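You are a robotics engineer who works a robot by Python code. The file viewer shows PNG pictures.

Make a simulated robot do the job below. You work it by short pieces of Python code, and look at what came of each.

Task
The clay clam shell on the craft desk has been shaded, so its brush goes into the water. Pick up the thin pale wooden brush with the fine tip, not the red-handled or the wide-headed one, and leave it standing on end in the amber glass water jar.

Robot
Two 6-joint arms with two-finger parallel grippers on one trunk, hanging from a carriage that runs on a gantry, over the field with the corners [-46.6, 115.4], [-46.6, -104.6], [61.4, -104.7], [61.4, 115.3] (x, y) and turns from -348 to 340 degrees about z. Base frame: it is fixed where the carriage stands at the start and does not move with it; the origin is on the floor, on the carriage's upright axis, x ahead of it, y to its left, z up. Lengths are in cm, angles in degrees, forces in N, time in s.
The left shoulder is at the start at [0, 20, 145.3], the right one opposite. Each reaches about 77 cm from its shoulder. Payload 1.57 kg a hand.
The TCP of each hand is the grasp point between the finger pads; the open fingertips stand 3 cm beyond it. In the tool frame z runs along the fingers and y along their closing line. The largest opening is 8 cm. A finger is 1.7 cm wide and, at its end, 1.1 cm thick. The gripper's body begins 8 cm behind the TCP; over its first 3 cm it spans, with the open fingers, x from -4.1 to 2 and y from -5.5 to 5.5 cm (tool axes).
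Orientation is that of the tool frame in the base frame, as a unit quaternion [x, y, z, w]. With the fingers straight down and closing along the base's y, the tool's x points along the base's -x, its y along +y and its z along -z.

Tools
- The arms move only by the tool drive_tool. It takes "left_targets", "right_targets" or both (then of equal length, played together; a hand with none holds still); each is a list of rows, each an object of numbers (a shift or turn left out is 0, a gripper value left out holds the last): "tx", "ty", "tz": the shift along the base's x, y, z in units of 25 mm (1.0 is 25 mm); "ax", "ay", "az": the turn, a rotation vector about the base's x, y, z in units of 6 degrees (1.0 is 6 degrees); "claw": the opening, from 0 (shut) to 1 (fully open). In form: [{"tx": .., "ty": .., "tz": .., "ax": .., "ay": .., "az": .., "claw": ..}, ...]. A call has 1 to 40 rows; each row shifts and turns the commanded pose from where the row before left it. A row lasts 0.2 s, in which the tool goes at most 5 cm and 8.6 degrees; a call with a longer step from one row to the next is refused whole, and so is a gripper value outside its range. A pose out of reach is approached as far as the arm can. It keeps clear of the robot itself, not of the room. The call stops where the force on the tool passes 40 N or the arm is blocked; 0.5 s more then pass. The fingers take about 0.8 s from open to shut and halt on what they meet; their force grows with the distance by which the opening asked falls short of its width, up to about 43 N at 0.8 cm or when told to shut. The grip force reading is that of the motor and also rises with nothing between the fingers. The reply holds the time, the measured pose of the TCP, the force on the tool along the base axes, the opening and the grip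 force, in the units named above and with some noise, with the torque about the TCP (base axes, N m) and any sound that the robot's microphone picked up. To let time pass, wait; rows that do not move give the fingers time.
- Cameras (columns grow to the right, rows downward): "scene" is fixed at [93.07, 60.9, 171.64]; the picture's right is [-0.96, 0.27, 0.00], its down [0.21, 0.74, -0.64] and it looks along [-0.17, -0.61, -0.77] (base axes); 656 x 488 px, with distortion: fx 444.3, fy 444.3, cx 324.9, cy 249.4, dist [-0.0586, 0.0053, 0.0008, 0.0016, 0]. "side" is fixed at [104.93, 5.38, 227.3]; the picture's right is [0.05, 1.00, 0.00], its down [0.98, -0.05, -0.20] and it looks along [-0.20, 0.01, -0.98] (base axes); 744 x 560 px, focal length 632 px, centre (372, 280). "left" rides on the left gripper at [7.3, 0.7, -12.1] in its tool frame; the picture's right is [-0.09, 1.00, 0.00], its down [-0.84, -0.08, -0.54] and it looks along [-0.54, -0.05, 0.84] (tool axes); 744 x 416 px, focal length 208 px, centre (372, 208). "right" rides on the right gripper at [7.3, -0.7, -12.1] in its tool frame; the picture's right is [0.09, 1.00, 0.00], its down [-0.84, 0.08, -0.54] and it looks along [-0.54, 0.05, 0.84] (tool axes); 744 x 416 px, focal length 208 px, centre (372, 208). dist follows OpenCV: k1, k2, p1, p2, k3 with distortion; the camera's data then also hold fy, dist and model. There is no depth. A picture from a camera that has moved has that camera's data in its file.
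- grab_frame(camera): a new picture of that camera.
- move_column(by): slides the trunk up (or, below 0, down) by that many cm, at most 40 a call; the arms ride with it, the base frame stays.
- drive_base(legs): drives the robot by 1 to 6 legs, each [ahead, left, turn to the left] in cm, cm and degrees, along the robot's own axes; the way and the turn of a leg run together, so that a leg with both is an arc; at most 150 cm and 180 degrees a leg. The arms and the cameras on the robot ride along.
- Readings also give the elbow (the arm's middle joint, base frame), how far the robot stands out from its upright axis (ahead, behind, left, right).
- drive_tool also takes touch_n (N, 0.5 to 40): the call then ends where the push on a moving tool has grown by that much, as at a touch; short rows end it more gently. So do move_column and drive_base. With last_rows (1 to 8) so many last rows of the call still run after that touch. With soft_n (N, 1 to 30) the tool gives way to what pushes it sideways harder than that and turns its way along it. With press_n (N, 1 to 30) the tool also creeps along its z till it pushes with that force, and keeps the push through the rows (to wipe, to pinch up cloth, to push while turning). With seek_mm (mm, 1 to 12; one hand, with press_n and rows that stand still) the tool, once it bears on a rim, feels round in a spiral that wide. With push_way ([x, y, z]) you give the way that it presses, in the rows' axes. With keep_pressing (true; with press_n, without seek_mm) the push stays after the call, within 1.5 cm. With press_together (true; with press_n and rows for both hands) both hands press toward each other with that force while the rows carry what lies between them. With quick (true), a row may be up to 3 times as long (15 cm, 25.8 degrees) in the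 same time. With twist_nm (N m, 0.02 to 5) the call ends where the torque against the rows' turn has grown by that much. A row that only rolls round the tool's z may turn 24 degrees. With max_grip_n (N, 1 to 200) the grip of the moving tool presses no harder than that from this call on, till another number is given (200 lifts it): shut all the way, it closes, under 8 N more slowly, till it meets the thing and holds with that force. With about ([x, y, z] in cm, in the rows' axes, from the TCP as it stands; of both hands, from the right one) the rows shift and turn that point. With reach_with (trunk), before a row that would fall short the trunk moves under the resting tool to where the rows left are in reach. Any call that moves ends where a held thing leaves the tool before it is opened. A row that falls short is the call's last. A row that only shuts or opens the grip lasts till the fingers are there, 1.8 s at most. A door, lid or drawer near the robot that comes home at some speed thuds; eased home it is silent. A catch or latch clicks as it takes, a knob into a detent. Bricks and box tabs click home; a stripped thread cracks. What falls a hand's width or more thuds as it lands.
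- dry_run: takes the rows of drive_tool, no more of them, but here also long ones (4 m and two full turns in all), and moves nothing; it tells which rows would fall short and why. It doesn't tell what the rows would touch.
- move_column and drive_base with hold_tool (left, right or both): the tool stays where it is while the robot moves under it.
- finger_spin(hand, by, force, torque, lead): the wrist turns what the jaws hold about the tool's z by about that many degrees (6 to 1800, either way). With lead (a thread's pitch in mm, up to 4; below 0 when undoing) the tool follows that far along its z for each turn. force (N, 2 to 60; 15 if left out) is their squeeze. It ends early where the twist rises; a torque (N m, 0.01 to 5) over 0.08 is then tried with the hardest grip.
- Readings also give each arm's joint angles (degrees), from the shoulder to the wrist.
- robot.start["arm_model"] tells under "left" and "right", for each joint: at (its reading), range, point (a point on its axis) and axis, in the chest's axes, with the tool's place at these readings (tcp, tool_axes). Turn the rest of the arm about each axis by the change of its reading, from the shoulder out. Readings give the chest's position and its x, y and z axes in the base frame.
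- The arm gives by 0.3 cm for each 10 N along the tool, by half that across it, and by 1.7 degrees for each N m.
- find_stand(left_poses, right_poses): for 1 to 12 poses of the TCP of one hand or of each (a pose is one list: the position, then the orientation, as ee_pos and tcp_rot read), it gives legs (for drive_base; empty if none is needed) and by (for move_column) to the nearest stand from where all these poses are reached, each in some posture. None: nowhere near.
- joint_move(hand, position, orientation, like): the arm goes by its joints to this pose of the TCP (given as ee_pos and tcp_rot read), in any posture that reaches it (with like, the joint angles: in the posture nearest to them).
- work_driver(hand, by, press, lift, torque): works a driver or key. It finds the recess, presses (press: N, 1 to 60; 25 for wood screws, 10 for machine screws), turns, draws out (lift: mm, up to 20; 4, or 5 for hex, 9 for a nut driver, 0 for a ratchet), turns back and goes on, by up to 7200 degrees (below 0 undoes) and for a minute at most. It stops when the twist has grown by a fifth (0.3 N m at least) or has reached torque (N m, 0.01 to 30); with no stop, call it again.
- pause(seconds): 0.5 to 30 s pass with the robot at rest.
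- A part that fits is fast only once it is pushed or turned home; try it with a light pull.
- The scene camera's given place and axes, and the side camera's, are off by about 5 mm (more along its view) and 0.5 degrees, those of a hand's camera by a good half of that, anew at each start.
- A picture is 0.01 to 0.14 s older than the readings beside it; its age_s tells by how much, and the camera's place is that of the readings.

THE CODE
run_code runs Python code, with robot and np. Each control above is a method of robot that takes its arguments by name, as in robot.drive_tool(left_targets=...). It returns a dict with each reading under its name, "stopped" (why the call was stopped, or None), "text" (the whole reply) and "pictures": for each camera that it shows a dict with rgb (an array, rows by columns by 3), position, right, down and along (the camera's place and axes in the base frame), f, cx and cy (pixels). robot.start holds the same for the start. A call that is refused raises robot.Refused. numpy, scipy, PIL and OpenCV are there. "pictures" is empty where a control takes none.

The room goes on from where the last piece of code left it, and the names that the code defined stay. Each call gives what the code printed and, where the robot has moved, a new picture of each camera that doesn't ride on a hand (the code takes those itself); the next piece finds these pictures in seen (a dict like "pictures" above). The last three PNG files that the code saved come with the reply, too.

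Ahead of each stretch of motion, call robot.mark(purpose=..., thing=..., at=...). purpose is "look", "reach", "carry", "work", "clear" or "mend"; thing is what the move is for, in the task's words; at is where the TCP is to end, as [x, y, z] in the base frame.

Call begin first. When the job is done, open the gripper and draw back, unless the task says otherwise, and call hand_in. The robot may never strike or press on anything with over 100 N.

Request:
begin()

```text
The code runs in /workdir/runs/start0.
time_s: 0.0
left_ee_pos: [22.92, 19.9, 91.19]
left_tcp_rot: [0.0, 0.969, 0.0, 0.248]
left_force: [0.7, 1.2, -0.4]
left_moment: [0.03, 0.0, 0.02]
left_finger_gap: 7.99
left_grasp_force: 0.1
left_joint angles: [0.0, -27.2, 0.0, 110.9, 0.0, -55.0, 0.0]
left_elbow: [-10.87, 20.1, 116.83]
right_ee_pos: [43.86, -22.88, 91.1]
right_tcp_rot: [0.0, 1.0, 0.0, 0.004]
right_force: [-0.4, 0.2, 0.2]
right_moment: [0.02, 0.0, -0.02]
right_finger_gap: 8.0
right_grasp_force: 0.1
right_joint angles: [3.8, 53.2, 0.0, 2.3, 0.0, -55.0, -3.8]
right_elbow: [26.02, -21.53, 129.89]
trunk travel left (down, up): [-61.2, 2.4]
robot x, y, heading: [0.2, -0.05, 0.0]
stands out: [47.8, 16.2, 26.3, 28.4]
chest position: [0.01, -0.05, 145.31]
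chest axes: [[1.0, 0.0, 0.0], [0.0, 1.0, 0.0], [0.0, 0.0, 1.0]]
at 0 s; pictures: scene, side
```

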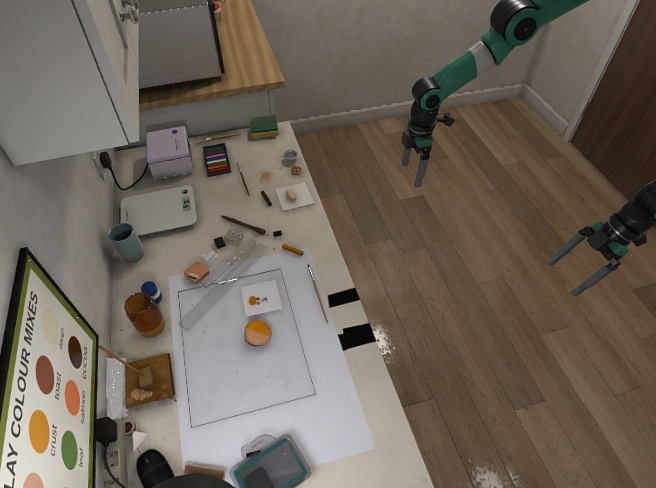

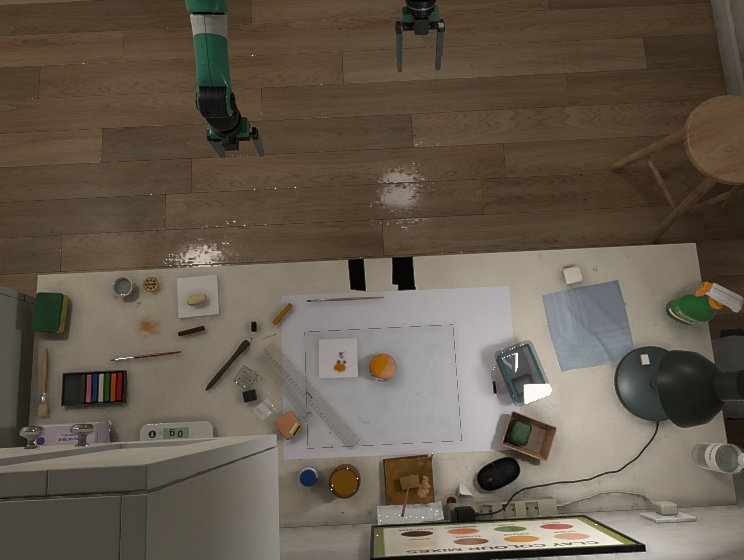

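```python
from PIL import Image
import cv2
S=robot.start
print(S.keys())
for k,v in S['pictures'].items():
    print(k,{a:(b if a!='rgb' else b.shape) for a,b in v.items()})
print(S['arm_model'])
def crop(p,box,s,name):
    im=Image.fromarray(p['rgb']).crop(box); im=im.resize((im.width*s,im.height*s),Image.BICUBIC); im.save(name)
P=S['pictures']
crop(P['side'],(270,250,450,340),6,'a.png')
crop(P['scene'],(270,240,380,350),8,'b.png')
crop(P['scene'],(90,260,210,380),8,'c.png')
```

```text
dict_keys(['stopped', 'text', 'time_s', 'left_ee_pos', 'left_tcp_rot', 'left_force', 'left_moment', 'left_finger_gap', 'left_grasp_force', 'left_joint angles', 'left_elbow', 'right_ee_pos', 'right_tcp_rot', 'right_force', 'right_moment', 'right_finger_gap', 'right_grasp_force', 'right_joint angles', 'right_elbow', 'trunk travel left (down, up)', 'robot x, y, heading', 'stands out', 'chest position', 'chest axes', 'pictures', 'arm_model'])
scene {'position': array([ 93.07,  60.9 , 171.64]), 'right': array([-0.9627,  0.2705,  0.    ]), 'down': array([ 0.2087,  0.7427, -0.6363]), 'along': array([-0.1721, -0.6126, -0.7714]), 'f': 444.3, 'cx': 324.9, 'cy': 249.4, 'fy': 444.3, 'dist': array([-0.0586,  0.0053,  0.0008,  0.0016,  0.    ]), 'model': 'radial', 'age_s': 0.028, 'rgb': (488, 656, 3)}
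right {'position': array([ 36.42, -23.45, 103.28]), 'right': array([-0.0918,  0.9957, -0.0021]), 'down': array([0.8322, 0.0778, 0.549 ]), 'along': array([ 0.5468,  0.0488, -0.8358]), 'f': 208.2, 'cx': 372.0, 'cy': 208.0, 'age_s': 0.029, 'rgb': (416, 744, 3)}
left {'position': array([10.79, 20.53, 98.23]), 'right': array([0.0804, 0.9958, 0.0428]), 'down': array([ 0.4726, -0.0759,  0.8781]), 'along': array([ 0.8777, -0.0504, -0.4767]), 'f': 208.2, 'cx': 372.0, 'cy': 208.0, 'age_s': 0.033, 'rgb': (416, 744, 3)}
side {'position': array([104.93,   5.38, 227.3 ]), 'right': array([0.0488, 0.9988, 0.    ]), 'down': array([ 0.9778, -0.0478, -0.2042]), 'along': array([-0.2039,  0.01  , -0.9789]), 'f': 632.2, 'cx': 372.0, 'cy': 280.0, 'age_s': 0.017, 'rgb': (560, 744, 3)}
{'left': {'at': [0.01, -27.22, 0.0, 110.91, 0.0, -55.0, -0.01], 'range': [[-107.0, 107.0], [-66.0, 124.0], [0.0, 0.0], [2.0, 147.0], [-164.0, 164.0], [-55.0, 115.0], [-172.0, 172.0]], 'point': [[0.0, 19.96, 9.52], [0.0, 19.96, 0.0], [-4.16, 19.96, -8.08], [-10.88, 19.96, -28.46], [-3.77, 19.96, -32.61], [12.12, 19.96, -34.37], [15.48, 19.96, -40.51]], 'axis': [[0.0, 0.0, 1.0], [0.0001, -1.0, 0.0], [0.0, 0.0, 0.0], [0.0001, -1.0, 0.0], [-0.9939, -0.0001, 0.1099], [0.0001, -1.0, 0.0], [-0.48, 0.0, 0.8772]], 'slides': [False, False, False, False, False, False, False], 'tcp': [22.92, 19.96, -54.11], 'tool_axes': [[-0.8772, 0.0001, -0.48], [0.0001, 1.0, 0.0], [0.48, 0.0, -0.8772]]}, 'right': {'at': [3.81, 53.15, 0.0, 2.29, 0.0, -55.0, -3.81], 'range': [[-107.0, 107.0], [-66.0, 124.0], [0.0, 0.0], [2.0, 147.0], [-164.0, 164.0], [-55.0, 115.0], [-172.0, 172.0]], 'point': [[0.0, -19.96, 9.52], [0.0, -19.96, 0.0], [7.26, -20.44, -5.45], [26.19, -21.7, -15.49], [30.48, -21.99, -22.51], [43.61, -22.86, -31.58], [43.67, -22.87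, -38.58]], 'axis': [[0.0, 0.0, -1.0], [-0.0665, -0.9978, 0.0], [0.0, 0.0, 0.0], [-0.0665, -0.9978, 0.0], [0.8217, -0.0548, -0.5672], [-0.0665, -0.9978, 0.0], [0.0077, -0.0006, -1.0]], 'slides': [False, False, False, False, False, False, False], 'tcp': [43.79, -22.88, -54.08], 'tool_axes': [[-1.0, 0.0, -0.0077], [0.0, 1.0, -0.0006], [0.0077, -0.0006, -1.0]]}}
at 0 s; pictures: a.png, b.png, c.png
```

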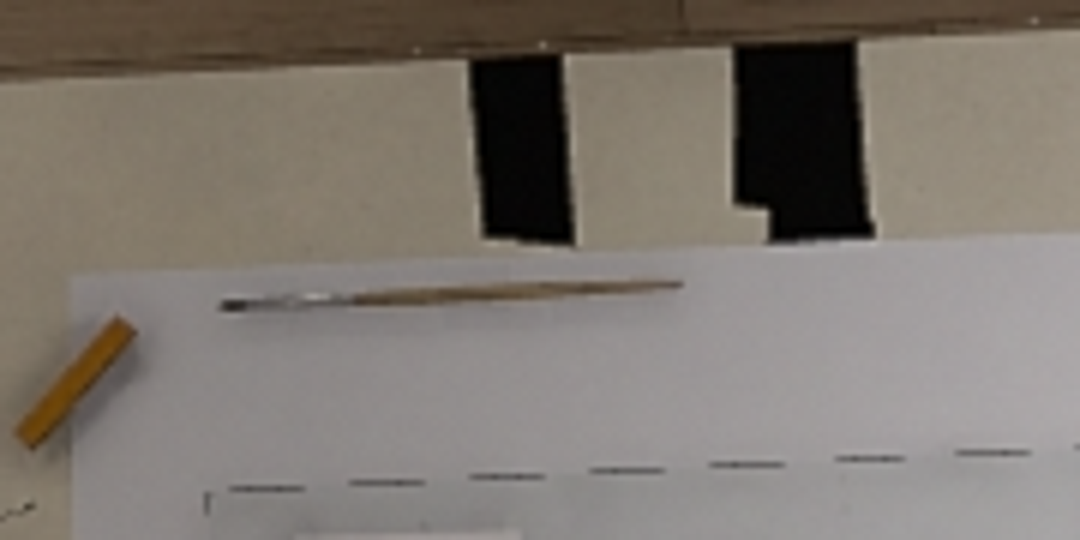

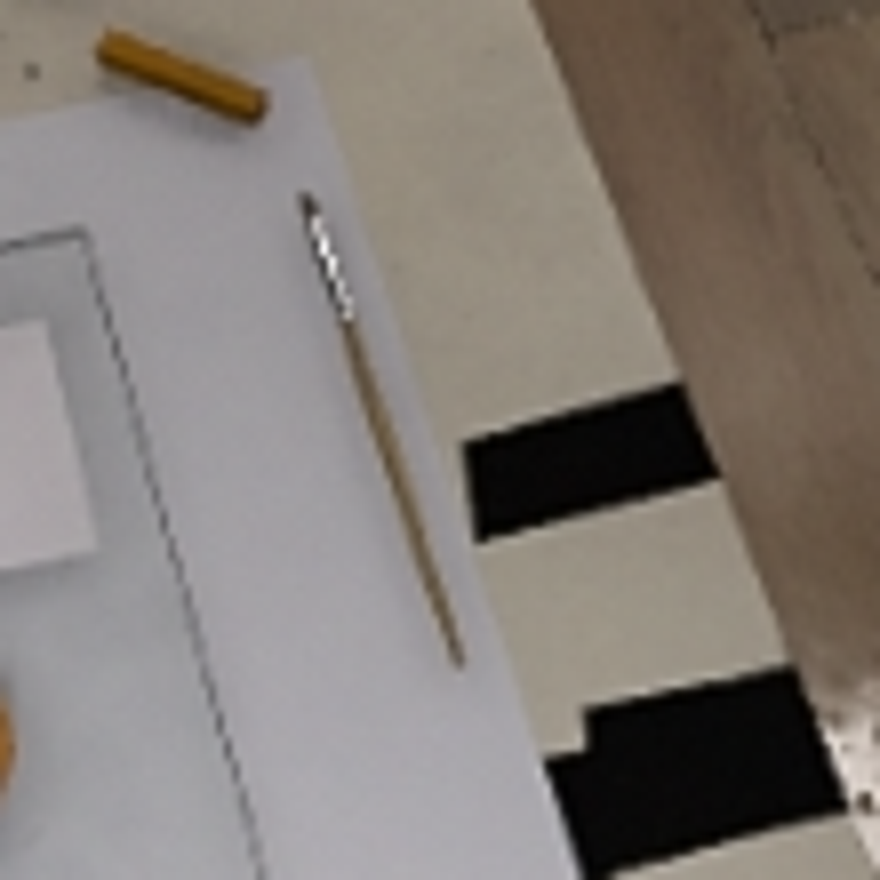

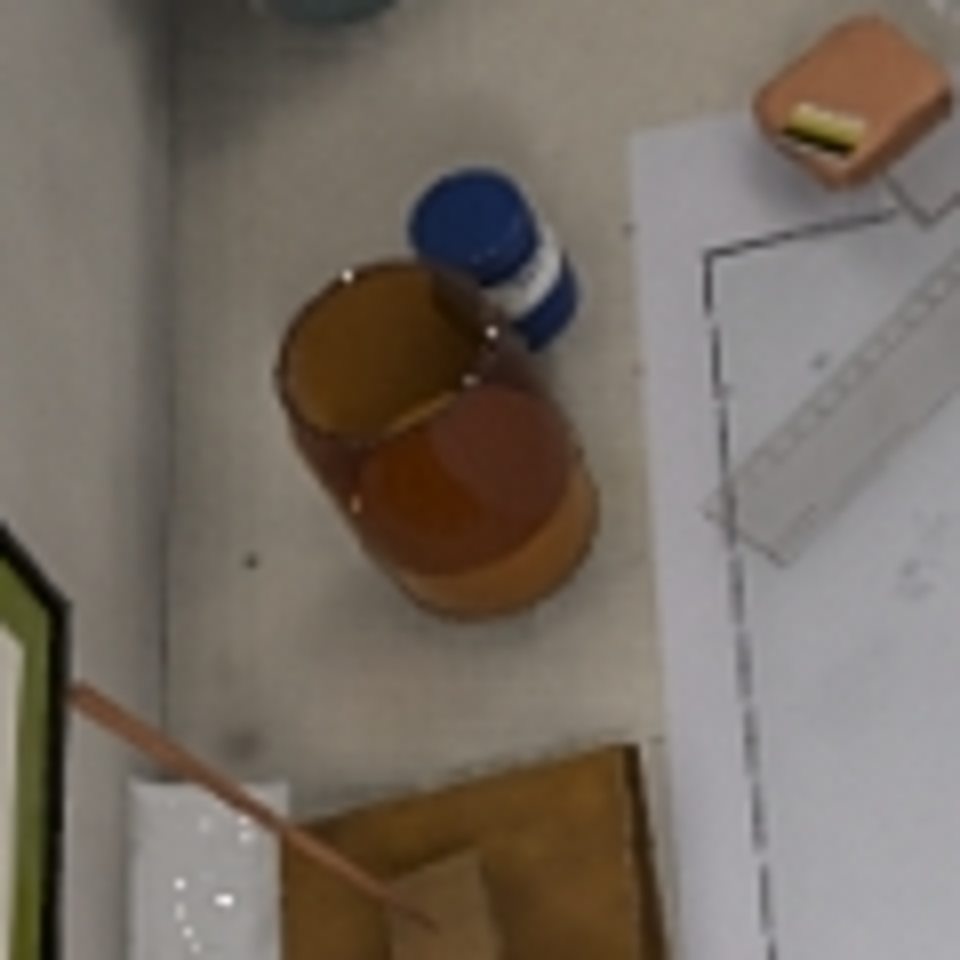

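```python
def ray(p,u,v):
    fy=p.get('fy',p['f'])
    if 'dist' in p:
        K=np.array([[p['f'],0,p['cx']],[0,fy,p['cy']],[0,0,1]])
        x,y=cv2.undistortPoints(np.array([[[u,v]]],float),K,np.array(p['dist']))[0,0]
    else: x,y=(u-p['cx'])/p['f'],(v-p['cy'])/fy
    d=p['along']+x*p['right']+y*p['down']; return np.array(p['position']),d/np.linalg.norm(d)
def tri(*rs):
    A=np.zeros((3,3));b=np.zeros(3)
    for o,d in rs:
        M=np.eye(3)-np.outer(d,d);A+=M;b+=M@o
    X=np.linalg.solve(A,b)
    return X.round(2),[round(float(np.linalg.norm(np.cross(X-o,d))),2) for o,d in rs]
def onz(p,u,v,z):
    o,d=ray(p,u,v);return (o+d*(z-o[2])/d[2]).round(2)
def proj(p,X):
    X=np.array(X,float)-p['position'];x=X@p['right']/(X@p['along']);y=X@p['down']/(X@p['along'])
    if 'dist' in p:
        k1,k2,p1,p2,k3=p['dist'];r=x*x+y*y;s=1+k1*r+k2*r*r
        x,y=x*s+2*p1*x*y+p2*(r+2*x*x),y*s+p1*(r+2*y*y)+2*p2*x*y
    return np.array([p['cx']+p['f']*x,p['cy']+p.get('fy',p['f'])*y]).T
sc,sd=P['scene'],P['side']
def A(u,v): return ray(sd,270+u/6,250+v/6)
def B(u,v): return ray(sc,270+u/8,240+v/8)
for n,a,b in [('tip',(220,306),(303,193)),('end',(684,285),(461,668)),('ferr',(354,299),(347,320)),('paper',(72,272),(306,56)),('tape1',(483,237),(463,442)),('tape2',(575,245),(477,543)),('tape3',(470,60),(681,382)),('tape4',(857,41),(848,812)),('line',(208,492),(85,232))]:
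    print(n,tri(A(*a),B(*b)))
crop(sd,(270,430,450,550),6,'a.png')
crop(sd,(20,260,280,450),4,'b.png')
Image.fromarray(np.vstack([P['left']['rgb'],P['right']['rgb']])).save('c.png')
```

```text
tip (array([78.26, -8.87, 79.2 ]), [0.15, 0.15])
end (array([78.2 ,  9.54, 79.01]), [0.23, 0.23])
ferr (array([78.2 , -3.56, 79.15]), [0.18, 0.18])
paper (array([ 76.62, -14.73,  78.95]), [0.1, 0.1])
tape1 (array([75.85,  1.64, 78.73]), [0.2, 0.2])
tape2 (array([76.4 ,  5.29, 78.71]), [0.15, 0.15])
tape3 (array([68.62,  1.44, 78.91]), [0.19, 0.19])
tape4 (array([68.61, 17.04, 78.83]), [0.15, 0.15])
line (array([85.51, -9.61, 78.69]), [0.21, 0.21])
at 0 s; pictures: a.png, b.png, c.png
```

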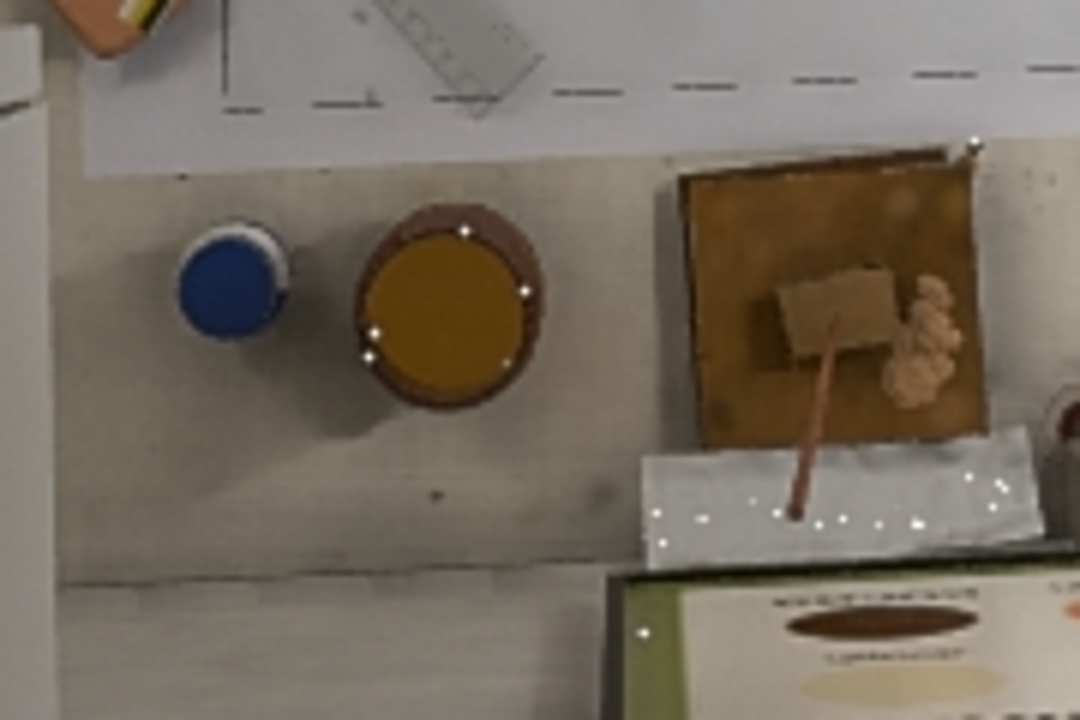

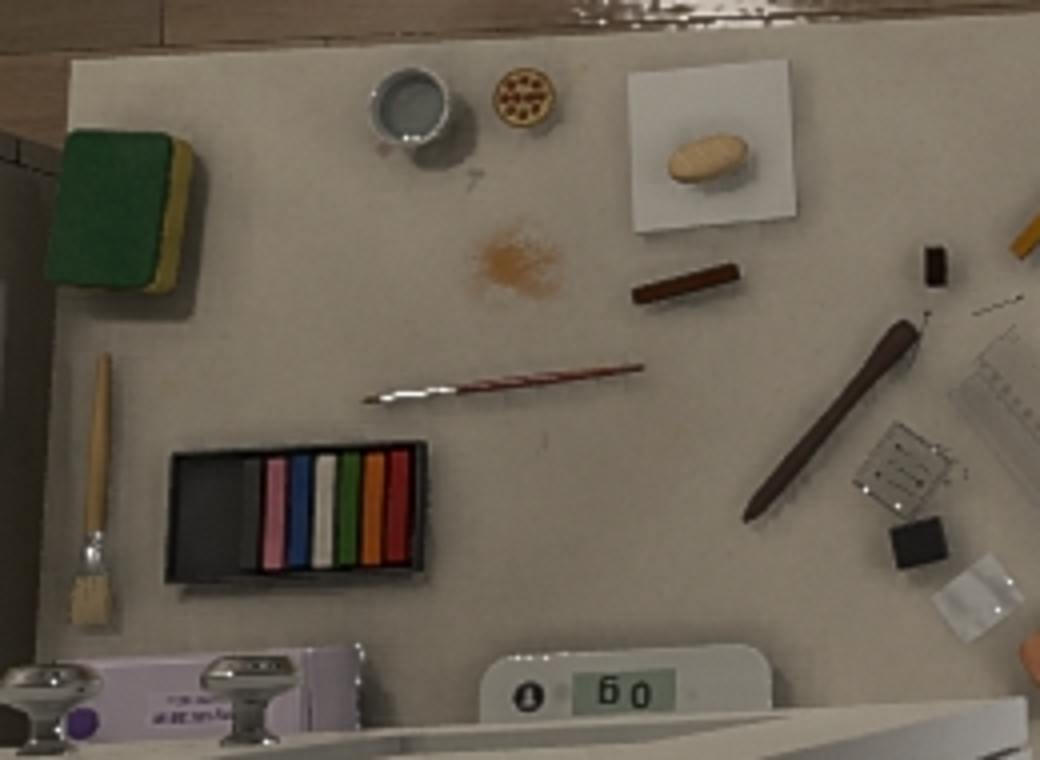

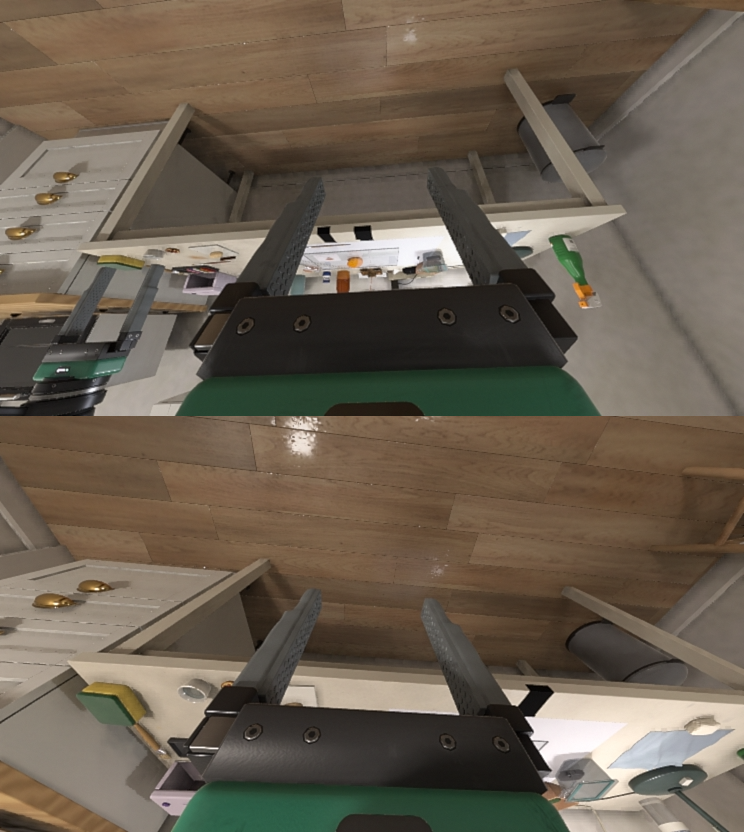

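```python
def A2(u,v): return ray(sd,270+u/6,430+v/6)
def C(u,v): return ray(sc,90+u/8,260+v/8)
print('rim',tri(A2(446,316),C(388,353)))
print('blue',tri(A2(229,289),C(472,222)))
print('stick top',tri(A2(795,517),C(74,690)),'stick base',tri(A2(838,315),C(440,925)))
print('spot',tri(A2(436,495),C(251,560)))
print('poster corner',tri(A2(612,578),ray(sc,23,247)))
print('paper corner',tri(A2(86,178),C(631,135)))
print('jar base',onz(sc,90+480/8,260+520/8,78.8))
print('wall',onz(sd,270+300/6,430+575/6,78.8),onz(sc,90+165/8,260+400/8,78.8))
crop(sc,(0,0,220,260),4,'a.png')
crop(sd,(0,400,300,560),4,'b.png')
crop(P['left'],(280,210,480,310),6,'c.png')
```

```text
rim (array([119.02,  -1.2 ,  88.4 ]), [0.2, 0.2])
blue (array([118.16,  -9.33,  83.08]), [0.28, 0.28])
stick top (array([125.47,  10.41,  93.14]), [0.29, 0.29]) stick base (array([120.26,  12.84,  81.46]), [0.35, 0.35])
spot (array([126.4 ,  -2.32,  78.22]), [0.25, 0.25])
poster corner (array([125.02,   5.42, 119.41]), [2.21, 2.21])
paper corner (array([114.28, -15.08,  78.52]), [0.31, 0.31])
jar base [119.17  -1.56  78.8 ]
wall [129.11  -7.35  78.8 ] [128.62  -8.5   78.8 ]
at 0 s; pictures: a.png, b.png, c.png
```

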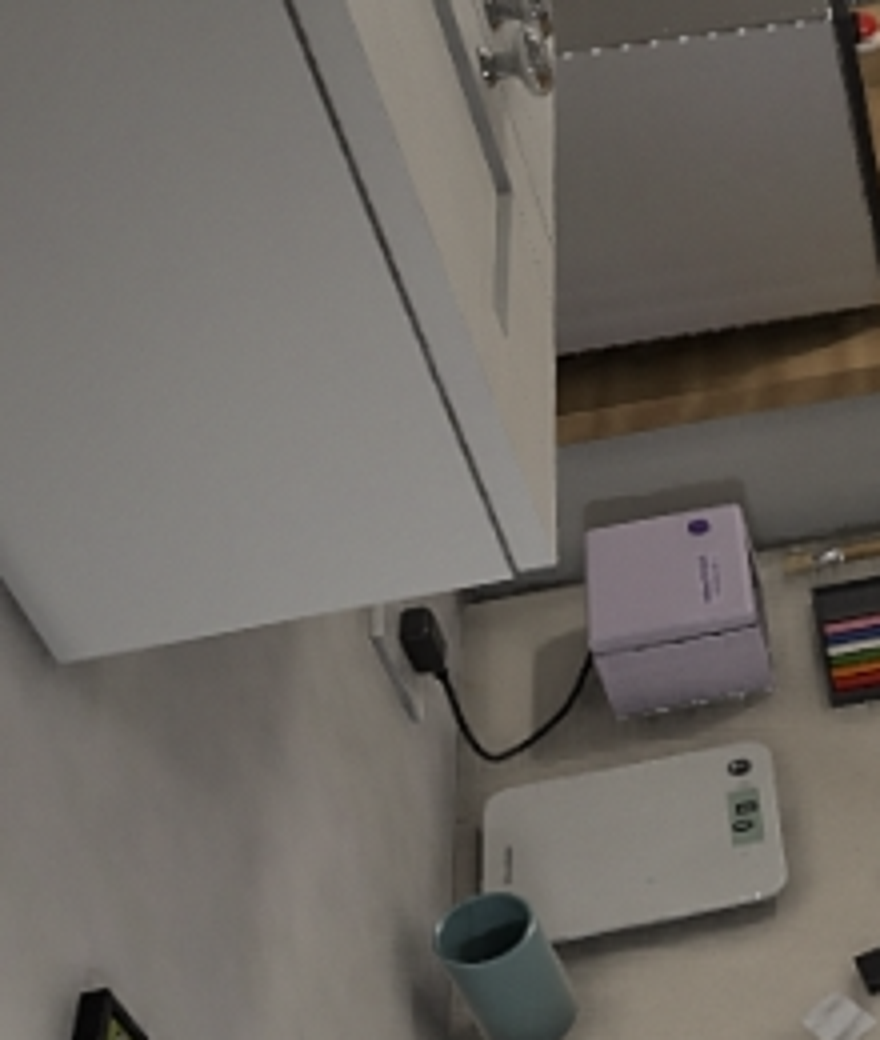

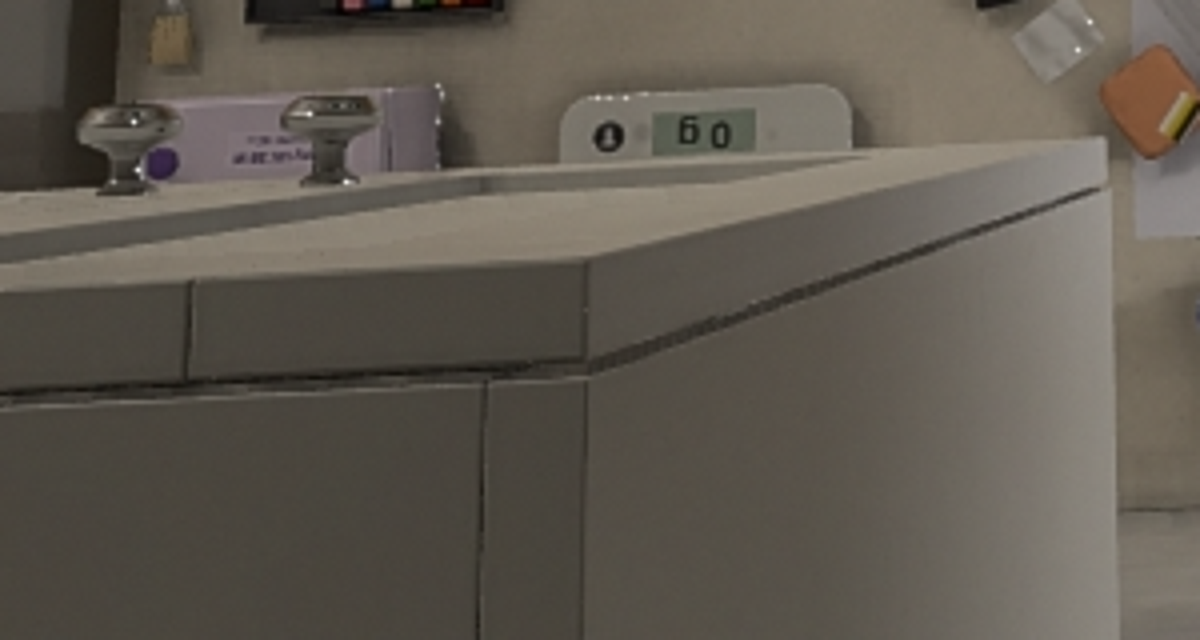

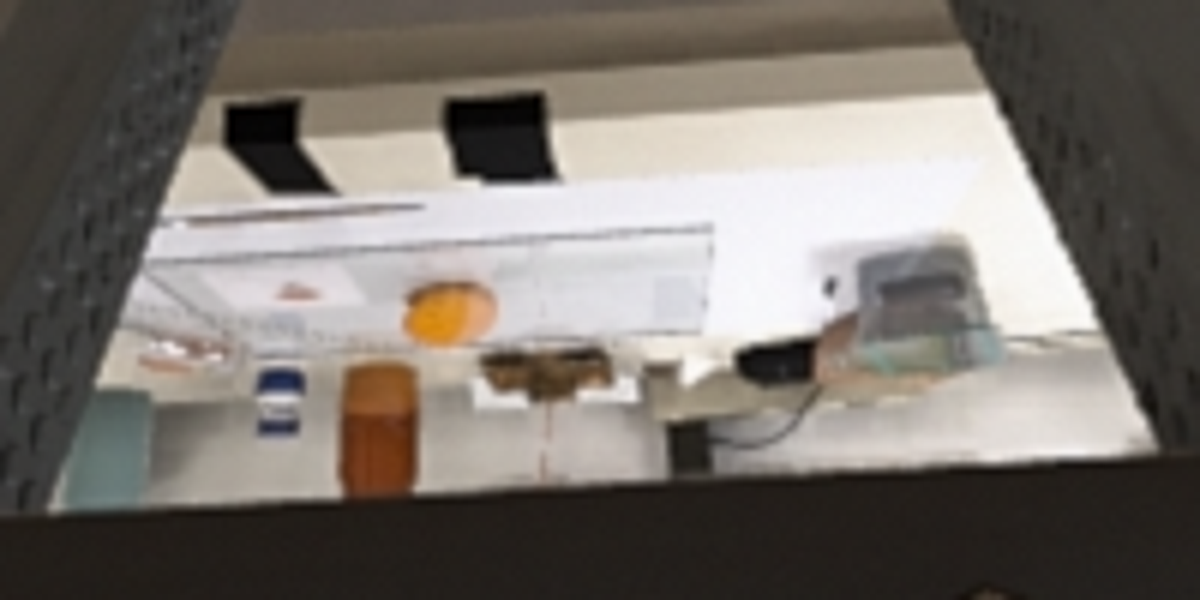

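```python
print('cab corner',tri(ray(sd,1105/4,400+138/4),ray(sc,556/4,563/4)))
print('poster top', tri(ray(sd,371,559),ray(sc,22,248)), onz(sc,22,248,116))
print('teal cup',onz(sc,121,232,89))
from scipy.spatial.transform import Rotation as R, Slerp
from scipy.optimize import least_squares
M=S['arm_model']; J=[0,1,3,4,5,6]
def fk(h,q):
    m=M[h];p=np.array(m['tcp']);Rm=np.array(m['tool_axes']).T
    for k in range(5,-1,-1):
        j=J[k];r=R.from_rotvec(np.radians(q[k]-m['at'][j])*np.array(m['axis'][j])).as_matrix();o=np.array(m['point'][j])
        p=o+r@(p-o);Rm=r@Rm
    return p,Rm
def ik(h,p,Rm,base,q0):
    Rb=R.from_euler('z',base[2],degrees=True).as_matrix()
    pc=Rb.T@(np.array(p)-[base[0],base[1],base[3]]);Rc=Rb.T@Rm
    lo,hi=np.array(M[h]['range'])[J].T
    def f(q):
        a,b=fk(h,q);return np.r_[a-pc,20*R.from_matrix(b@Rc.T).as_rotvec(),1e-4*(q-q0)]
    s=least_squares(f,np.clip(q0,lo+.01,hi-.01),bounds=(lo,hi));return s.x,np.linalg.norm(s.fun[:6])
def E(a,d): return R.from_euler(a,d,degrees=True).as_matrix()
Rdown=np.diag([-1.,1,-1])
def Rg(th): return E('x',-th)@E('z',90)@Rdown
def Rf(th,yaw): return E('z',yaw)@E('y',-(90-th))@Rdown
q0=np.array(M['left']['at'])[J]
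print(fk('left',q0), R.from_quat(S['left_tcp_rot']).as_matrix())
np.set_printoptions(suppress=True,precision=2,linewidth=160)
for th in (30,40):
  for base in [(45,0,0,145.3),(52,0,0,145.3),(60,0,0,145.3),(60,0,-20,145.3),(60,0,-35,145.3),(60,10,-45,145.3),(60,0,-25,141)]:
    g=np.array([78.2,3,79.2])-2.3*Rg(th)[:,2]
    qg,e=ik('left',g,Rg(th),base,np.array([0,0,60,-40,-40,-60.]))
    qp,e1=ik('left',g+[0,3,8],Rg(th),base,qg)
    print(th,base,'grasp',qg,round(e,2),'pre',qp,round(e1,2))
    for yaw in (0,-30):
        f=np.array([119,-1.2,92])-2.3*Rf(th,yaw)[:,2]
        qf,e=ik('left',f,Rf(th,yaw),base,np.array([0,30,30,0,10,0.]))
        qa,e1=ik('left',f+[0,0,11],Rf(th,yaw),base,qf)
        print('     yaw',yaw,qf,round(e,2),qa,round(e1,2))
```

```text
cab corner (array([107.6 , -10.  , 123.97]), [0.11, 0.11])
poster top (array([128.45,   4.14, 117.48]), [0.15, 0.15]) [129.57   2.61 116.  ]
teal cup [122.76 -24.2   89.  ]
(array([ 22.92,  19.96, -54.11]), array([[-8.772e-01,  1.000e-04,  4.800e-01],
       [ 1.000e-04,  1.000e+00,  0.000e+00],
       [-4.800e-01,  0.000e+00, -8.772e-01]])) [[-0.87704917  0.          0.48040061]
 [ 0.          1.          0.        ]
 [-0.48040061  0.         -0.87704917]]
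30 (45, 0, 0, 145.3) grasp [  -8.62   30.17   14.39 -138.69   45.84 -110.65] 1.28 pre [  -2.69   14.76   63.16 -149.33   78.22  -93.81] 0.0
     yaw 0 [-19.05  48.37  14.41 -56.41 -10.77  66.14] 15.13 [-19.72  55.48  14.4  -48.15 -15.15  57.02] 9.43
     yaw -30 [-13.22  48.32  14.4   54.    -9.79 -62.56] 15.03 [-12.62  55.42  14.4   45.25 -14.04 -53.06] 9.29
30 (52, 0, 0, 145.3) grasp [  -9.87    9.87   47.93 -144.36   57.72  -99.6 ] 0.0 pre [  -3.41    0.04   82.57 -149.73   81.9   -90.77] 0.0
     yaw 0 [-22.06  45.23  14.4  -72.55 -12.94  84.23] 10.0 [-23.45  52.84  14.4  -61.99 -18.97  72.8 ] 3.96
     yaw -30 [ -14.25   45.02   14.38 -109.02    9.41  100.7 ] 9.68 [ -13.18   52.57   14.39 -122.97   14.59  115.24] 3.5
30 (60, 0, 0, 145.3) grasp [ -14.07   -6.87   68.37 -145.4    58.67  -93.6 ] 0.0 pre [  -4.9   -14.93   97.14 -149.7    80.81  -89.68] 0.0
     yaw 0 [-27.21  40.81  14.39  90.84  18.81 -75.71] 4.73 [ -29.42   35.99   44.05  130.4    33.96 -119.99] 0.0
     yaw -30 [-15.61  40.09  14.39 -76.93  10.54  68.96] 4.01 [ -14.46   31.58   52.25 -150.36   27.96  145.41] 0.0
30 (60, 0, -20, 145.3) grasp [   3.56  -18.89   78.16 -144.49   55.66  -93.11] 0.0 pre [  18.2   -27.29  105.24 -149.36   78.69  -94.55] 0.0
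     yaw 0 [-12.62  35.66  14.39  80.16  27.55 -60.98] 0.59 [ -13.03   18.92   73.53  138.35   45.25 -129.94] 0.0
     yaw -30 [  4.65  27.2   30.19 -82.07  12.77  74.43] 0.0 [   4.65   15.1    79.29 -158.75   37.15  155.34] 0.0
30 (60, 0, -35, 145.3) grasp [  26.98  -26.77   82.25 -143.7    56.75 -102.7 ] 0.0 pre [  51.88  -34.82  108.4  -151.24   83.94 -112.63] 0.0
     yaw 0 [  1.06  15.48  50.55 108.85  30.73 -93.06] 0.0 [   1.06    8.32   88.77  140.42   49.37 -133.1 ] 0.0
     yaw -30 [  21.76   11.19   57.01 -122.03   17.13  114.65] 0.0 [  21.76    5.05   92.98 -157.78   41.3   154.38] 0.0
30 (60, 10, -45, 145.3) grasp [ -19.88  -22.47   80.26 -156.64   32.36  -42.14] 0.0 pre [  -9.44  -34.88  108.42 -157.88   50.55  -46.25] 0.0
     yaw 0 [ -2.23  25.57  33.27 101.01  40.37 -75.93] 0.0 [  -2.23   14.41   80.3   130.69   56.99 -119.24] 0.0
     yaw -30 [16.   11.95 55.9   6.24 -7.9  -6.68] 0.0 [ 16.     5.65  92.23   1.39 -37.89  -1.6 ] 0.0
30 (60, 0, -25, 141) grasp [   9.6   -26.5    94.99 -147.52   63.83  -88.04] 0.0 pre [  26.82  -32.49  118.47 -149.99   87.43  -93.58] 0.0
     yaw 0 [  -8.55   18.82   56.97  122.73   34.68 -109.66] 0.0 [  -8.55   15.49   89.11  144.29   55.09 -139.3 ] 0.0
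     yaw -30 [  10.02   14.39   63.77 -144.78   22.9   139.32] 0.0 [  10.02   12.02   94.12 -162.53   48.36  160.55] 0.0
40 (45, 0, 0, 145.3) grasp [  -3.59   28.22   14.39 -128.23   49.15 -122.55] 2.63 pre [   3.42   17.6    52.22 -138.78   76.81 -105.77] 0.0
     yaw 0 [-18.63  50.19  14.4  -32.36 -14.59  43.04] 15.09 [-19.19  57.83  14.4  -28.42 -20.61  38.31] 9.75
     yaw -30 [-13.59  50.14  14.4   29.55 -13.97 -38.95] 15.0 [-13.09  57.79  14.4   25.76 -19.93 -34.46] 9.63
40 (52, 0, 0, 145.3) grasp [  -2.23   17.42   26.68 -128.74   55.43 -122.37] 0.0 pre [   4.33    1.77   74.22 -139.67   82.04 -102.34] 0.0
     yaw 0 [-21.43  47.55  14.4  -42.32 -15.87  54.89] 9.79 [-22.55  56.11  14.4  -36.24 -24.32  47.95] 4.17
     yaw -30 [-14.7   47.38  14.4   34.75 -13.49 -43.7 ] 9.5 [-13.85  55.95  14.4   28.86 -21.67 -37.21] 3.77
40 (60, 0, 0, 145.3) grasp [  -3.2    -3.84   57.37 -132.82   61.04 -113.41] 0.0 pre [   6.21  -13.32   89.5  -139.96   83.37 -103.63] 0.0
     yaw 0 [-26.18  43.94  14.4  -57.19 -19.35  73.  ] 4.2 [-27.87  40.29  44.63 -31.69 -42.99  43.09] 0.0
     yaw -30 [-16.18  43.41  14.4   46.23 -12.25 -54.53] 3.53 [-15.32  36.52  51.86  17.33 -40.63 -22.88] 0.0
40 (60, 0, -20, 145.3) grasp [  20.93  -16.     68.13 -133.56   62.49 -117.13] 0.0 pre [  35.64  -24.73   97.39 -141.67   86.4  -112.92] 0.0
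     yaw 0 [-11.08  45.15   2.    93.62  23.46 -72.76] 0.09 [-15.43  56.48   2.   115.97  39.87 -94.86] 6.08
     yaw -30 [  3.69  26.77  41.46  29.44 -21.63 -36.58] 0.0 [  3.69  19.99  80.44  13.29 -51.99 -17.17] 0.0
40 (60, 0, -35, 145.3) grasp [-107.    -38.18   69.75  -83.6   -33.66  -53.25] 1.53 pre [-105.35  -55.15   99.9   -63.39  -33.61  -78.29] 0.0
     yaw 0 [   3.43   16.12   59.19  138.69   37.42 -123.53] 0.0 [   3.43   12.66   91.37  152.85   61.49 -144.69] 0.0
     yaw -30 [ 20.49  12.81  64.14  23.99 -30.19 -31.14] 0.0 [ 20.37   9.52  94.61  14.22 -55.   -18.08] 0.39
40 (60, 10, -45, 145.3) grasp [  -6.71  -23.34   72.25 -121.67   27.91  -86.25] 0.0 pre [  16.99  -36.61  102.09 -135.21   53.66  -85.69] 0.0
     yaw 0 [ -0.62  43.33   2.    98.22  36.11 -66.59] 1.59 [ -4.78  54.85   2.   114.12  53.87 -83.3 ] 7.2
     yaw -30 [ 15.92  13.77  62.74   1.57 -26.52  -1.99] 0.0 [ 15.92  10.78  94.01   0.86 -54.8   -1.08] 0.0
40 (60, 0, -25, 141) grasp [  29.98  -24.44   86.86 -137.74   72.23 -111.99] 0.0 pre [  46.52  -29.96  111.17 -142.99   96.66 -112.24] 0.0
     yaw 0 [ -6.43  21.09  62.36 -35.31 -43.72  48.55] 0.0 [ -5.22  17.12  87.81 -26.77 -55.    33.95] 2.72
     yaw -30 [  8.99  17.54  67.94  17.64 -37.65 -23.22] 0.0 [  8.61  15.52  92.5   12.33 -55.   -15.2 ] 1.77
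at 0 s; pictures: none, as the robot has not moved
```

```python
lo,hi=np.array(M['left']['range'])[J].T
def Rfin(th,yaw,lean): return E('z',yaw)@E('y',-(90-th)+lean)@Rdown
res=[]
import time;t0=time.time()
for th in (25,33):
  for base in [(60,y,h,145.3) for y in (2,7,12) for h in (-25,-35,-45)]:
    g=np.array([78.2,3.6,79.2])-2.7*Rg(th)[:,2]
    qg,e=ik('left',g,Rg(th),base,np.array([0,-15,70,40,-40,100.]))
    qp,e1=ik('left',g+[0,1,5],Rg(th),base,qg)
    print(th,base,'grasp',qg.round(),round(e,2),'pre',qp.round(),round(e1,2))
    for yaw in (-25,):
        Rr=Rfin(33,yaw,0)
        f=np.array([119,-1.2,92])-2.7*Rr[:,2]
        qf,e=ik('left',f,Rr,base,np.array([10,15,55,0,-20,0.]))
        qa,e1=ik('left',f+[0,0,11],Rr,base,qf)
        print('     yaw',yaw,qf.round(),round(e,2),qa.round(),round(e1,2))
print(time.time()-t0)
g=np.array([78.2,3.6,79.2])-2.7*Rg(30)[:,2];Rr=Rfin(33,-25,0);f=np.array([119,-1.2,92])-2.7*Rr[:,2]
def pose(p,Rm): return [float(x) for x in np.r_[p,R.from_matrix(Rm).as_quat()]]
print(robot.find_stand(left_poses=[pose(g,Rg(30)),pose(f,Rr),pose(f+[0,0,11],Rr)]))
crop(sc,(530,200,656,310),8,'a.png');crop(sc,(390,100,470,200),8,'b.png')
```

```text
25 (60, 2, -25, 145.3) grasp [ -6. -21.  84.  27. -52. 106.] 0.0 pre [ -8. -29. 100.  23. -55. 114.] 1.63
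     yaw -25 [  4.  20.  47.  16. -11. -18.] 0.0 [  4.  13.  86.   4. -42.  -5.] 0.0
25 (60, 2, -35, 145.3) grasp [  4. -27.  87.  28. -50. 105.] 0.0 pre [  2. -34. 103.  24. -55. 112.] 1.04
     yaw -25 [ 15.  11.  61.  14. -15. -16.] 0.0 [ 15.   6.  95.   5. -44.  -6.] 0.0
25 (60, 2, -45, 145.3) grasp [ 21. -32.  88.  30. -50.  96.] 0.0 pre [ 17. -39. 105.  25. -55. 105.] 0.89
     yaw -25 [ 27.   4.  71.  19. -18. -22.] 0.0 [ 27.   0. 102.   8. -46. -10.] 0.0
25 (60, 7, -25, 145.3) grasp [-23. -16.  80.  23. -47. 125.] 0.0 pre [-22. -23.  97.  20. -55. 129.] 0.83
     yaw -25 [ -4.  27.  34. -36.  -6.  38.] 0.0 [ -4.  17.  79.  -5. -40.   6.] 0.0
25 (60, 7, -35, 145.3) grasp [-18. -21.  84.  21. -44. 130.] 0.0 pre [-15. -28. 101.  19. -55. 132.] 0.07
     yaw -25 [  6.  16.  53. -14. -13.  16.] 0.0 [  6.  10.  89.  -5. -43.   6.] 0.0
25 (60, 7, -45, 145.3) grasp [-14. -27.  87.  20. -40. 136.] 0.0 pre [-10. -33. 104.  18. -51. 136.] 0.0
     yaw -25 [ 18.   8.  65.  -7. -16.   9.] 0.0 [ 18.   4.  98.  -3. -45.   3.] 0.0
25 (60, 12, -25, 145.3) grasp [-33.  -9.  74.  18. -45. 138.] 0.0 pre [-32. -16.  92.  16. -55. 141.] 0.56
     yaw -25 [ -10.   38.   14. -112.   -9.  118.] 0.99 [-10.  23.  70. -14. -38.  17.] 0.0
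25 (60, 12, -35, 145.3) grasp [-29. -14.  79.  16. -43. 145.] 0.0 pre [-28. -20.  97.  14. -55. 147.] 0.0
     yaw -25 [ -1.  24.  40. -51. -12.  56.] 0.0 [ -1.  16.  82. -14. -42.  17.] 0.0
25 (60, 12, -45, 145.3) grasp [-26. -19.  83.  12. -40. 153.] 0.0 pre [-24. -26. 100.  11. -51. 154.] 0.0
     yaw -25 [  9.  14.  56. -33. -16.  37.] 0.0 [  9.   9.  91. -13. -44.  15.] 0.0
33 (60, 2, -25, 145.3) grasp [  9. -21.  78.  40. -55.  83.] 0.0 pre [  3. -30.  97.  34. -55.  96.] 1.87
     yaw -25 [  4.  20.  47.  16. -11. -18.] 0.0 [  4.  13.  86.   4. -42.  -5.] 0.0
33 (60, 2, -35, 145.3) grasp [ 24. -26.  81.  40. -55.  77.] 0.2 pre [ 16. -35.  99.  35. -55.  92.] 1.82
     yaw -25 [ 15.  11.  61.  14. -15. -16.] 0.0 [ 15.   6.  95.   5. -44.  -6.] 0.0
33 (60, 2, -45, 145.3) grasp [ 41. -31.  83.  39. -55.  71.] 1.15 pre [ 29. -40. 102.  33. -55.  89.] 2.4
     yaw -25 [ 27.   4.  71.  19. -18. -22.] 0.0 [ 27.   0. 102.   8. -46. -10.] 0.0
33 (60, 7, -25, 145.3) grasp [-13. -17.  76.  38. -44. 104.] 0.0 pre [-10. -24.  95.  33. -55. 109.] 0.05
     yaw -25 [ -4.  27.  34. -36.  -6.  38.] 0.0 [ -4.  17.  79.  -5. -40.   6.] 0.0
33 (60, 7, -35, 145.3) grasp [ -7. -23.  79.  39. -40. 105.] 0.0 pre [ -2. -30.  97.  34. -52. 109.] 0.0
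     yaw -25 [  6.  16.  53. -14. -13.  16.] 0.0 [  6.  10.  89.  -5. -43.   6.] 0.0
33 (60, 7, -45, 145.3) grasp [  2. -28.  82.  41. -37. 103.] 0.0 pre [ 11. -35.  99.  36. -50. 104.] 0.0
     yaw -25 [ 18.   8.  65.  -7. -16.   9.] 0.0 [ 18.   4.  98.  -3. -45.   3.] 0.0
33 (60, 12, -25, 145.3) grasp [-28. -11.  71.  33. -38. 120.] 0.0 pre [-25. -18.  91.  27. -50. 127.] 0.0
     yaw -25 [ -10.   38.   14. -112.   -9.  118.] 0.99 [-10.  23.  70. -14. -38.  17.] 0.0
33 (60, 12, -35, 145.3) grasp [-23. -17.  76.  31. -34. 127.] 0.0 pre [-21. -24.  94.  25. -45. 132.] 0.0
     yaw -25 [ -1.  24.  40. -51. -12.  56.] 0.0 [ -1.  16.  82. -14. -42.  17.] 0.0
33 (60, 12, -45, 145.3) grasp [-20. -22.  79.  28. -29. 134.] 0.0 pre [-17. -29.  97.  23. -41. 138.] 0.0
     yaw -25 [  9.  14.  56. -33. -16.  37.] 0.0 [  9.   9.  91. -13. -44.  15.] 0.0
0.6944553852081299
{'stopped': None, 'text': 'legs: [[61.09, 0.0, 0.0], [0.0, 0.0, -60.0]]\nby: 0.0', 'legs': [[61.09, 0.0, 0.0], [0.0, 0.0, -60.0]], 'by': 0.0, 'pictures': {}}
at 0 s; pictures: scene, side, a.png, b.png
```

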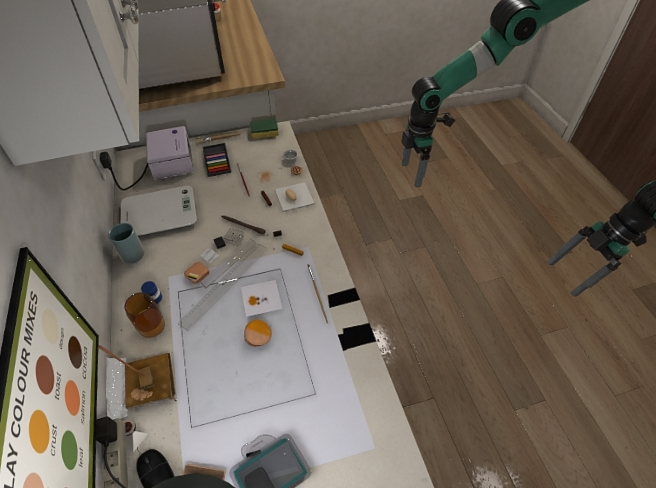

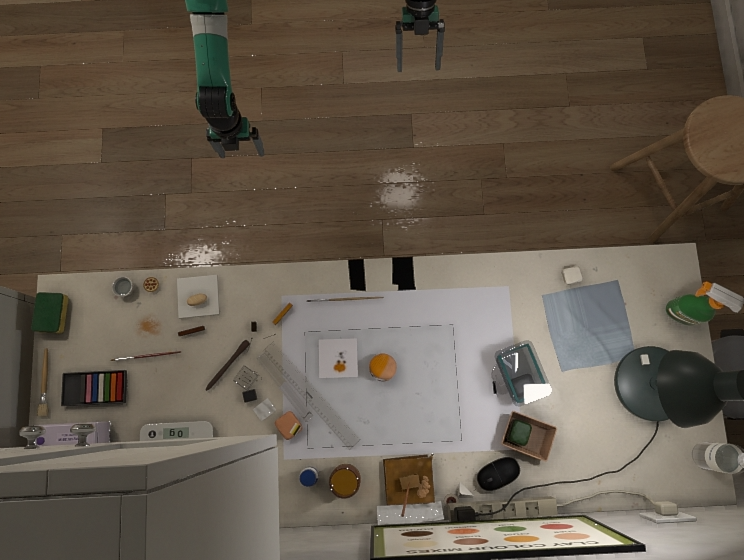

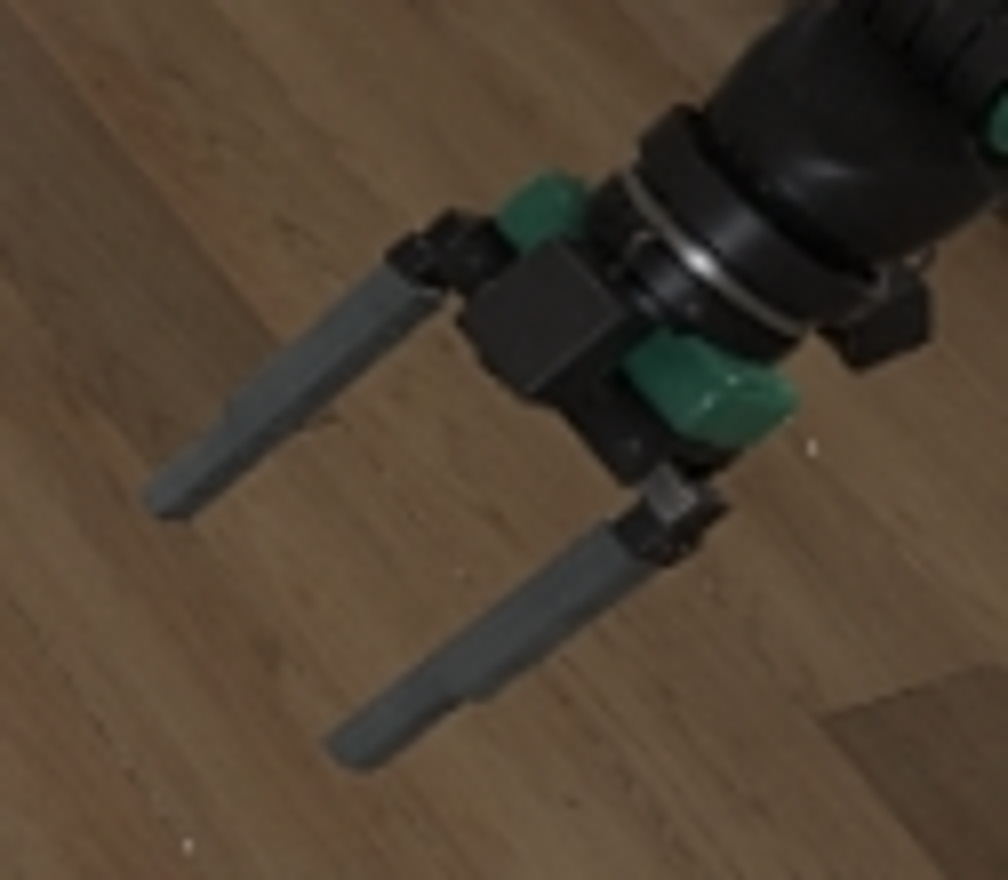

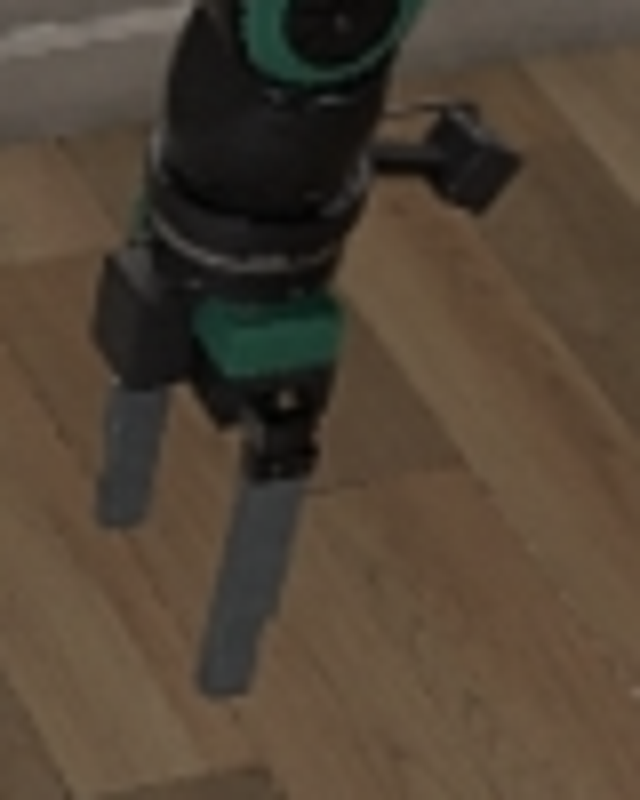

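```python
base=(60,8,-42,145.3);th=30
def fkw(q,base):
    p,Rm=fk('left',q);Rb=E('z',base[2]);return Rb@p+[base[0],base[1],base[3]],Rb@Rm
g=np.array([78.2,4.6,81.9]);RG=Rg(th)
tipT=RG.T@(np.array([78.2,-8.9,79.15])-g);endT=RG.T@(np.array([78.2,9.5,79.15])-g)
print(tipT,endT)
def sim(ps,Rs,q,base):
    for p,Rm in zip(ps,Rs):
        q,e=ik('left',p,Rm,base,q);print(p.round(1),q.round(),round(e,2),'tip',(p+Rm@tipT).round(1))
    return q
def lin(p0,R0,p1,R1,n):
    s=np.linspace(0,1,n+1)[1:];return [p0+(p1-p0)*t for t in s],Slerp([0,1],R.from_matrix([R0,R1]))(s).as_matrix()
p0,R0=fkw(q0,base)
q=sim(*lin(p0,R0,g+[0,1.5,4],RG,8),q0,base)
q=sim([g,g+[0,0,4]],[RG,RG],q,base)
RF=Rfin(th,-26,2);top=np.array([119,-1.2,91])-RF@tipT
print()
q=sim(*lin(g+[0,0,4],RG,top,RF,12),q,base)
print()
q=sim(*lin(top,RF,top-[0,0,11.5],RF,4),q,base)
```

```text
[10.32 -0.    9.13] [-5.62  0.   -0.07]
[88.9  7.3 90.5] [ -4. -28. 110.  -1. -55.  21.] 0.7 tip [83.   8.4 78.1]
[87.3  7.1 89.9] [ -6. -28. 108.   0. -55.  39.] 1.25 tip [79.8  5.7 78.4]
[85.8  7.  89.2] [ -7. -28. 107.   3. -55.  56.] 1.54 tip [77.4  2.8 79.1]
[84.3  6.8 88.5] [ -8. -29. 106.   6. -55.  72.] 1.53 tip [76.  -0.2 80. ]
[82.8  6.6 87.9] [ -8. -29. 105.  11. -55.  86.] 1.21 tip [75.5 -2.9 81. ]
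[81.2  6.4 87.2] [ -7. -29. 103.  16. -55.  98.] 0.6 tip [75.8 -5.1 82. ]
[79.7  6.3 86.6] [ -5. -30. 101.  22. -54. 109.] 0.0 tip [76.8 -6.6 82.7]
[78.2  6.1 85.9] [ -7. -31.  98.  27. -47. 123.] 0.0 tip [78.2 -7.4 83.2]
[78.2  4.6 81.9] [-13. -25.  84.  28. -37. 126.] 0.0 tip [78.2 -8.9 79.2]
[78.2  4.6 85.9] [-13. -30.  98.  24. -45. 132.] 0.0 tip [78.2 -8.9 83.2]

[81.4  4.2 87.5] [-10. -27. 102.  16. -54. 126.] 0.0 tip [80.1 -9.  83.6]
[84.7  3.8 89. ] [-10. -25. 105.   9. -55. 120.] 1.2 tip [82.2 -8.8 83.9]
[87.9  3.4 90.6] [ -9. -24. 106.   4. -55. 112.] 2.23 tip [84.6 -8.3 84.1]
[91.1  3.  92.1] [ -7. -21. 106.  -1. -55. 102.] 2.91 tip [87.3 -7.7 84.4]
[94.3  2.6 93.7] [ -5. -19. 106.  -5. -55.  93.] 3.21 tip [90.2 -6.9 84.6]
[97.6  2.2 95.2] [ -3. -16. 106.  -9. -55.  82.] 3.15 tip [93.5 -6.  85. ]
[100.8   1.8  96.8] [ -1. -12. 105. -12. -55.  72.] 2.75 tip [97.1 -5.1 85.5]
[104.    1.4  98.4] [  0.  -9. 104. -14. -55.  61.] 2.05 tip [101.   -4.1  86.1]
[107.3   1.   99.9] [  3.  -5. 103. -15. -55.  49.] 1.1 tip [105.2  -3.2  87. ]
[110.5   0.6 101.5] [  5.  -0. 102. -14. -55.  36.] 0.0 tip [109.6  -2.4  88.1]
[113.7   0.2 103. ] [  9.   3.  99. -10. -49.  21.] 0.0 tip [114.2  -1.7  89.4]
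[117.   -0.2 104.6] [ 13.   6.  94.  -4. -43.   4.] 0.0 tip [119.   -1.2  91. ]

[117.   -0.2 101.7] [ 13.   6.  87.  -4. -36.   5.] 0.0 tip [119.   -1.2  88.1]
[117.   -0.2  98.8] [ 13.   7.  79.  -5. -28.   6.] 0.0 tip [119.   -1.2  85.2]
[117.   -0.2  96. ] [ 13.   9.  70.  -7. -21.   8.] 0.0 tip [119.   -1.2  82.4]
[117.   -0.2  93.1] [ 13.  12.  58. -12. -12.  14.] 0.0 tip [119.   -1.2  79.5]
at 0 s; pictures: none, as the robot has not moved
```

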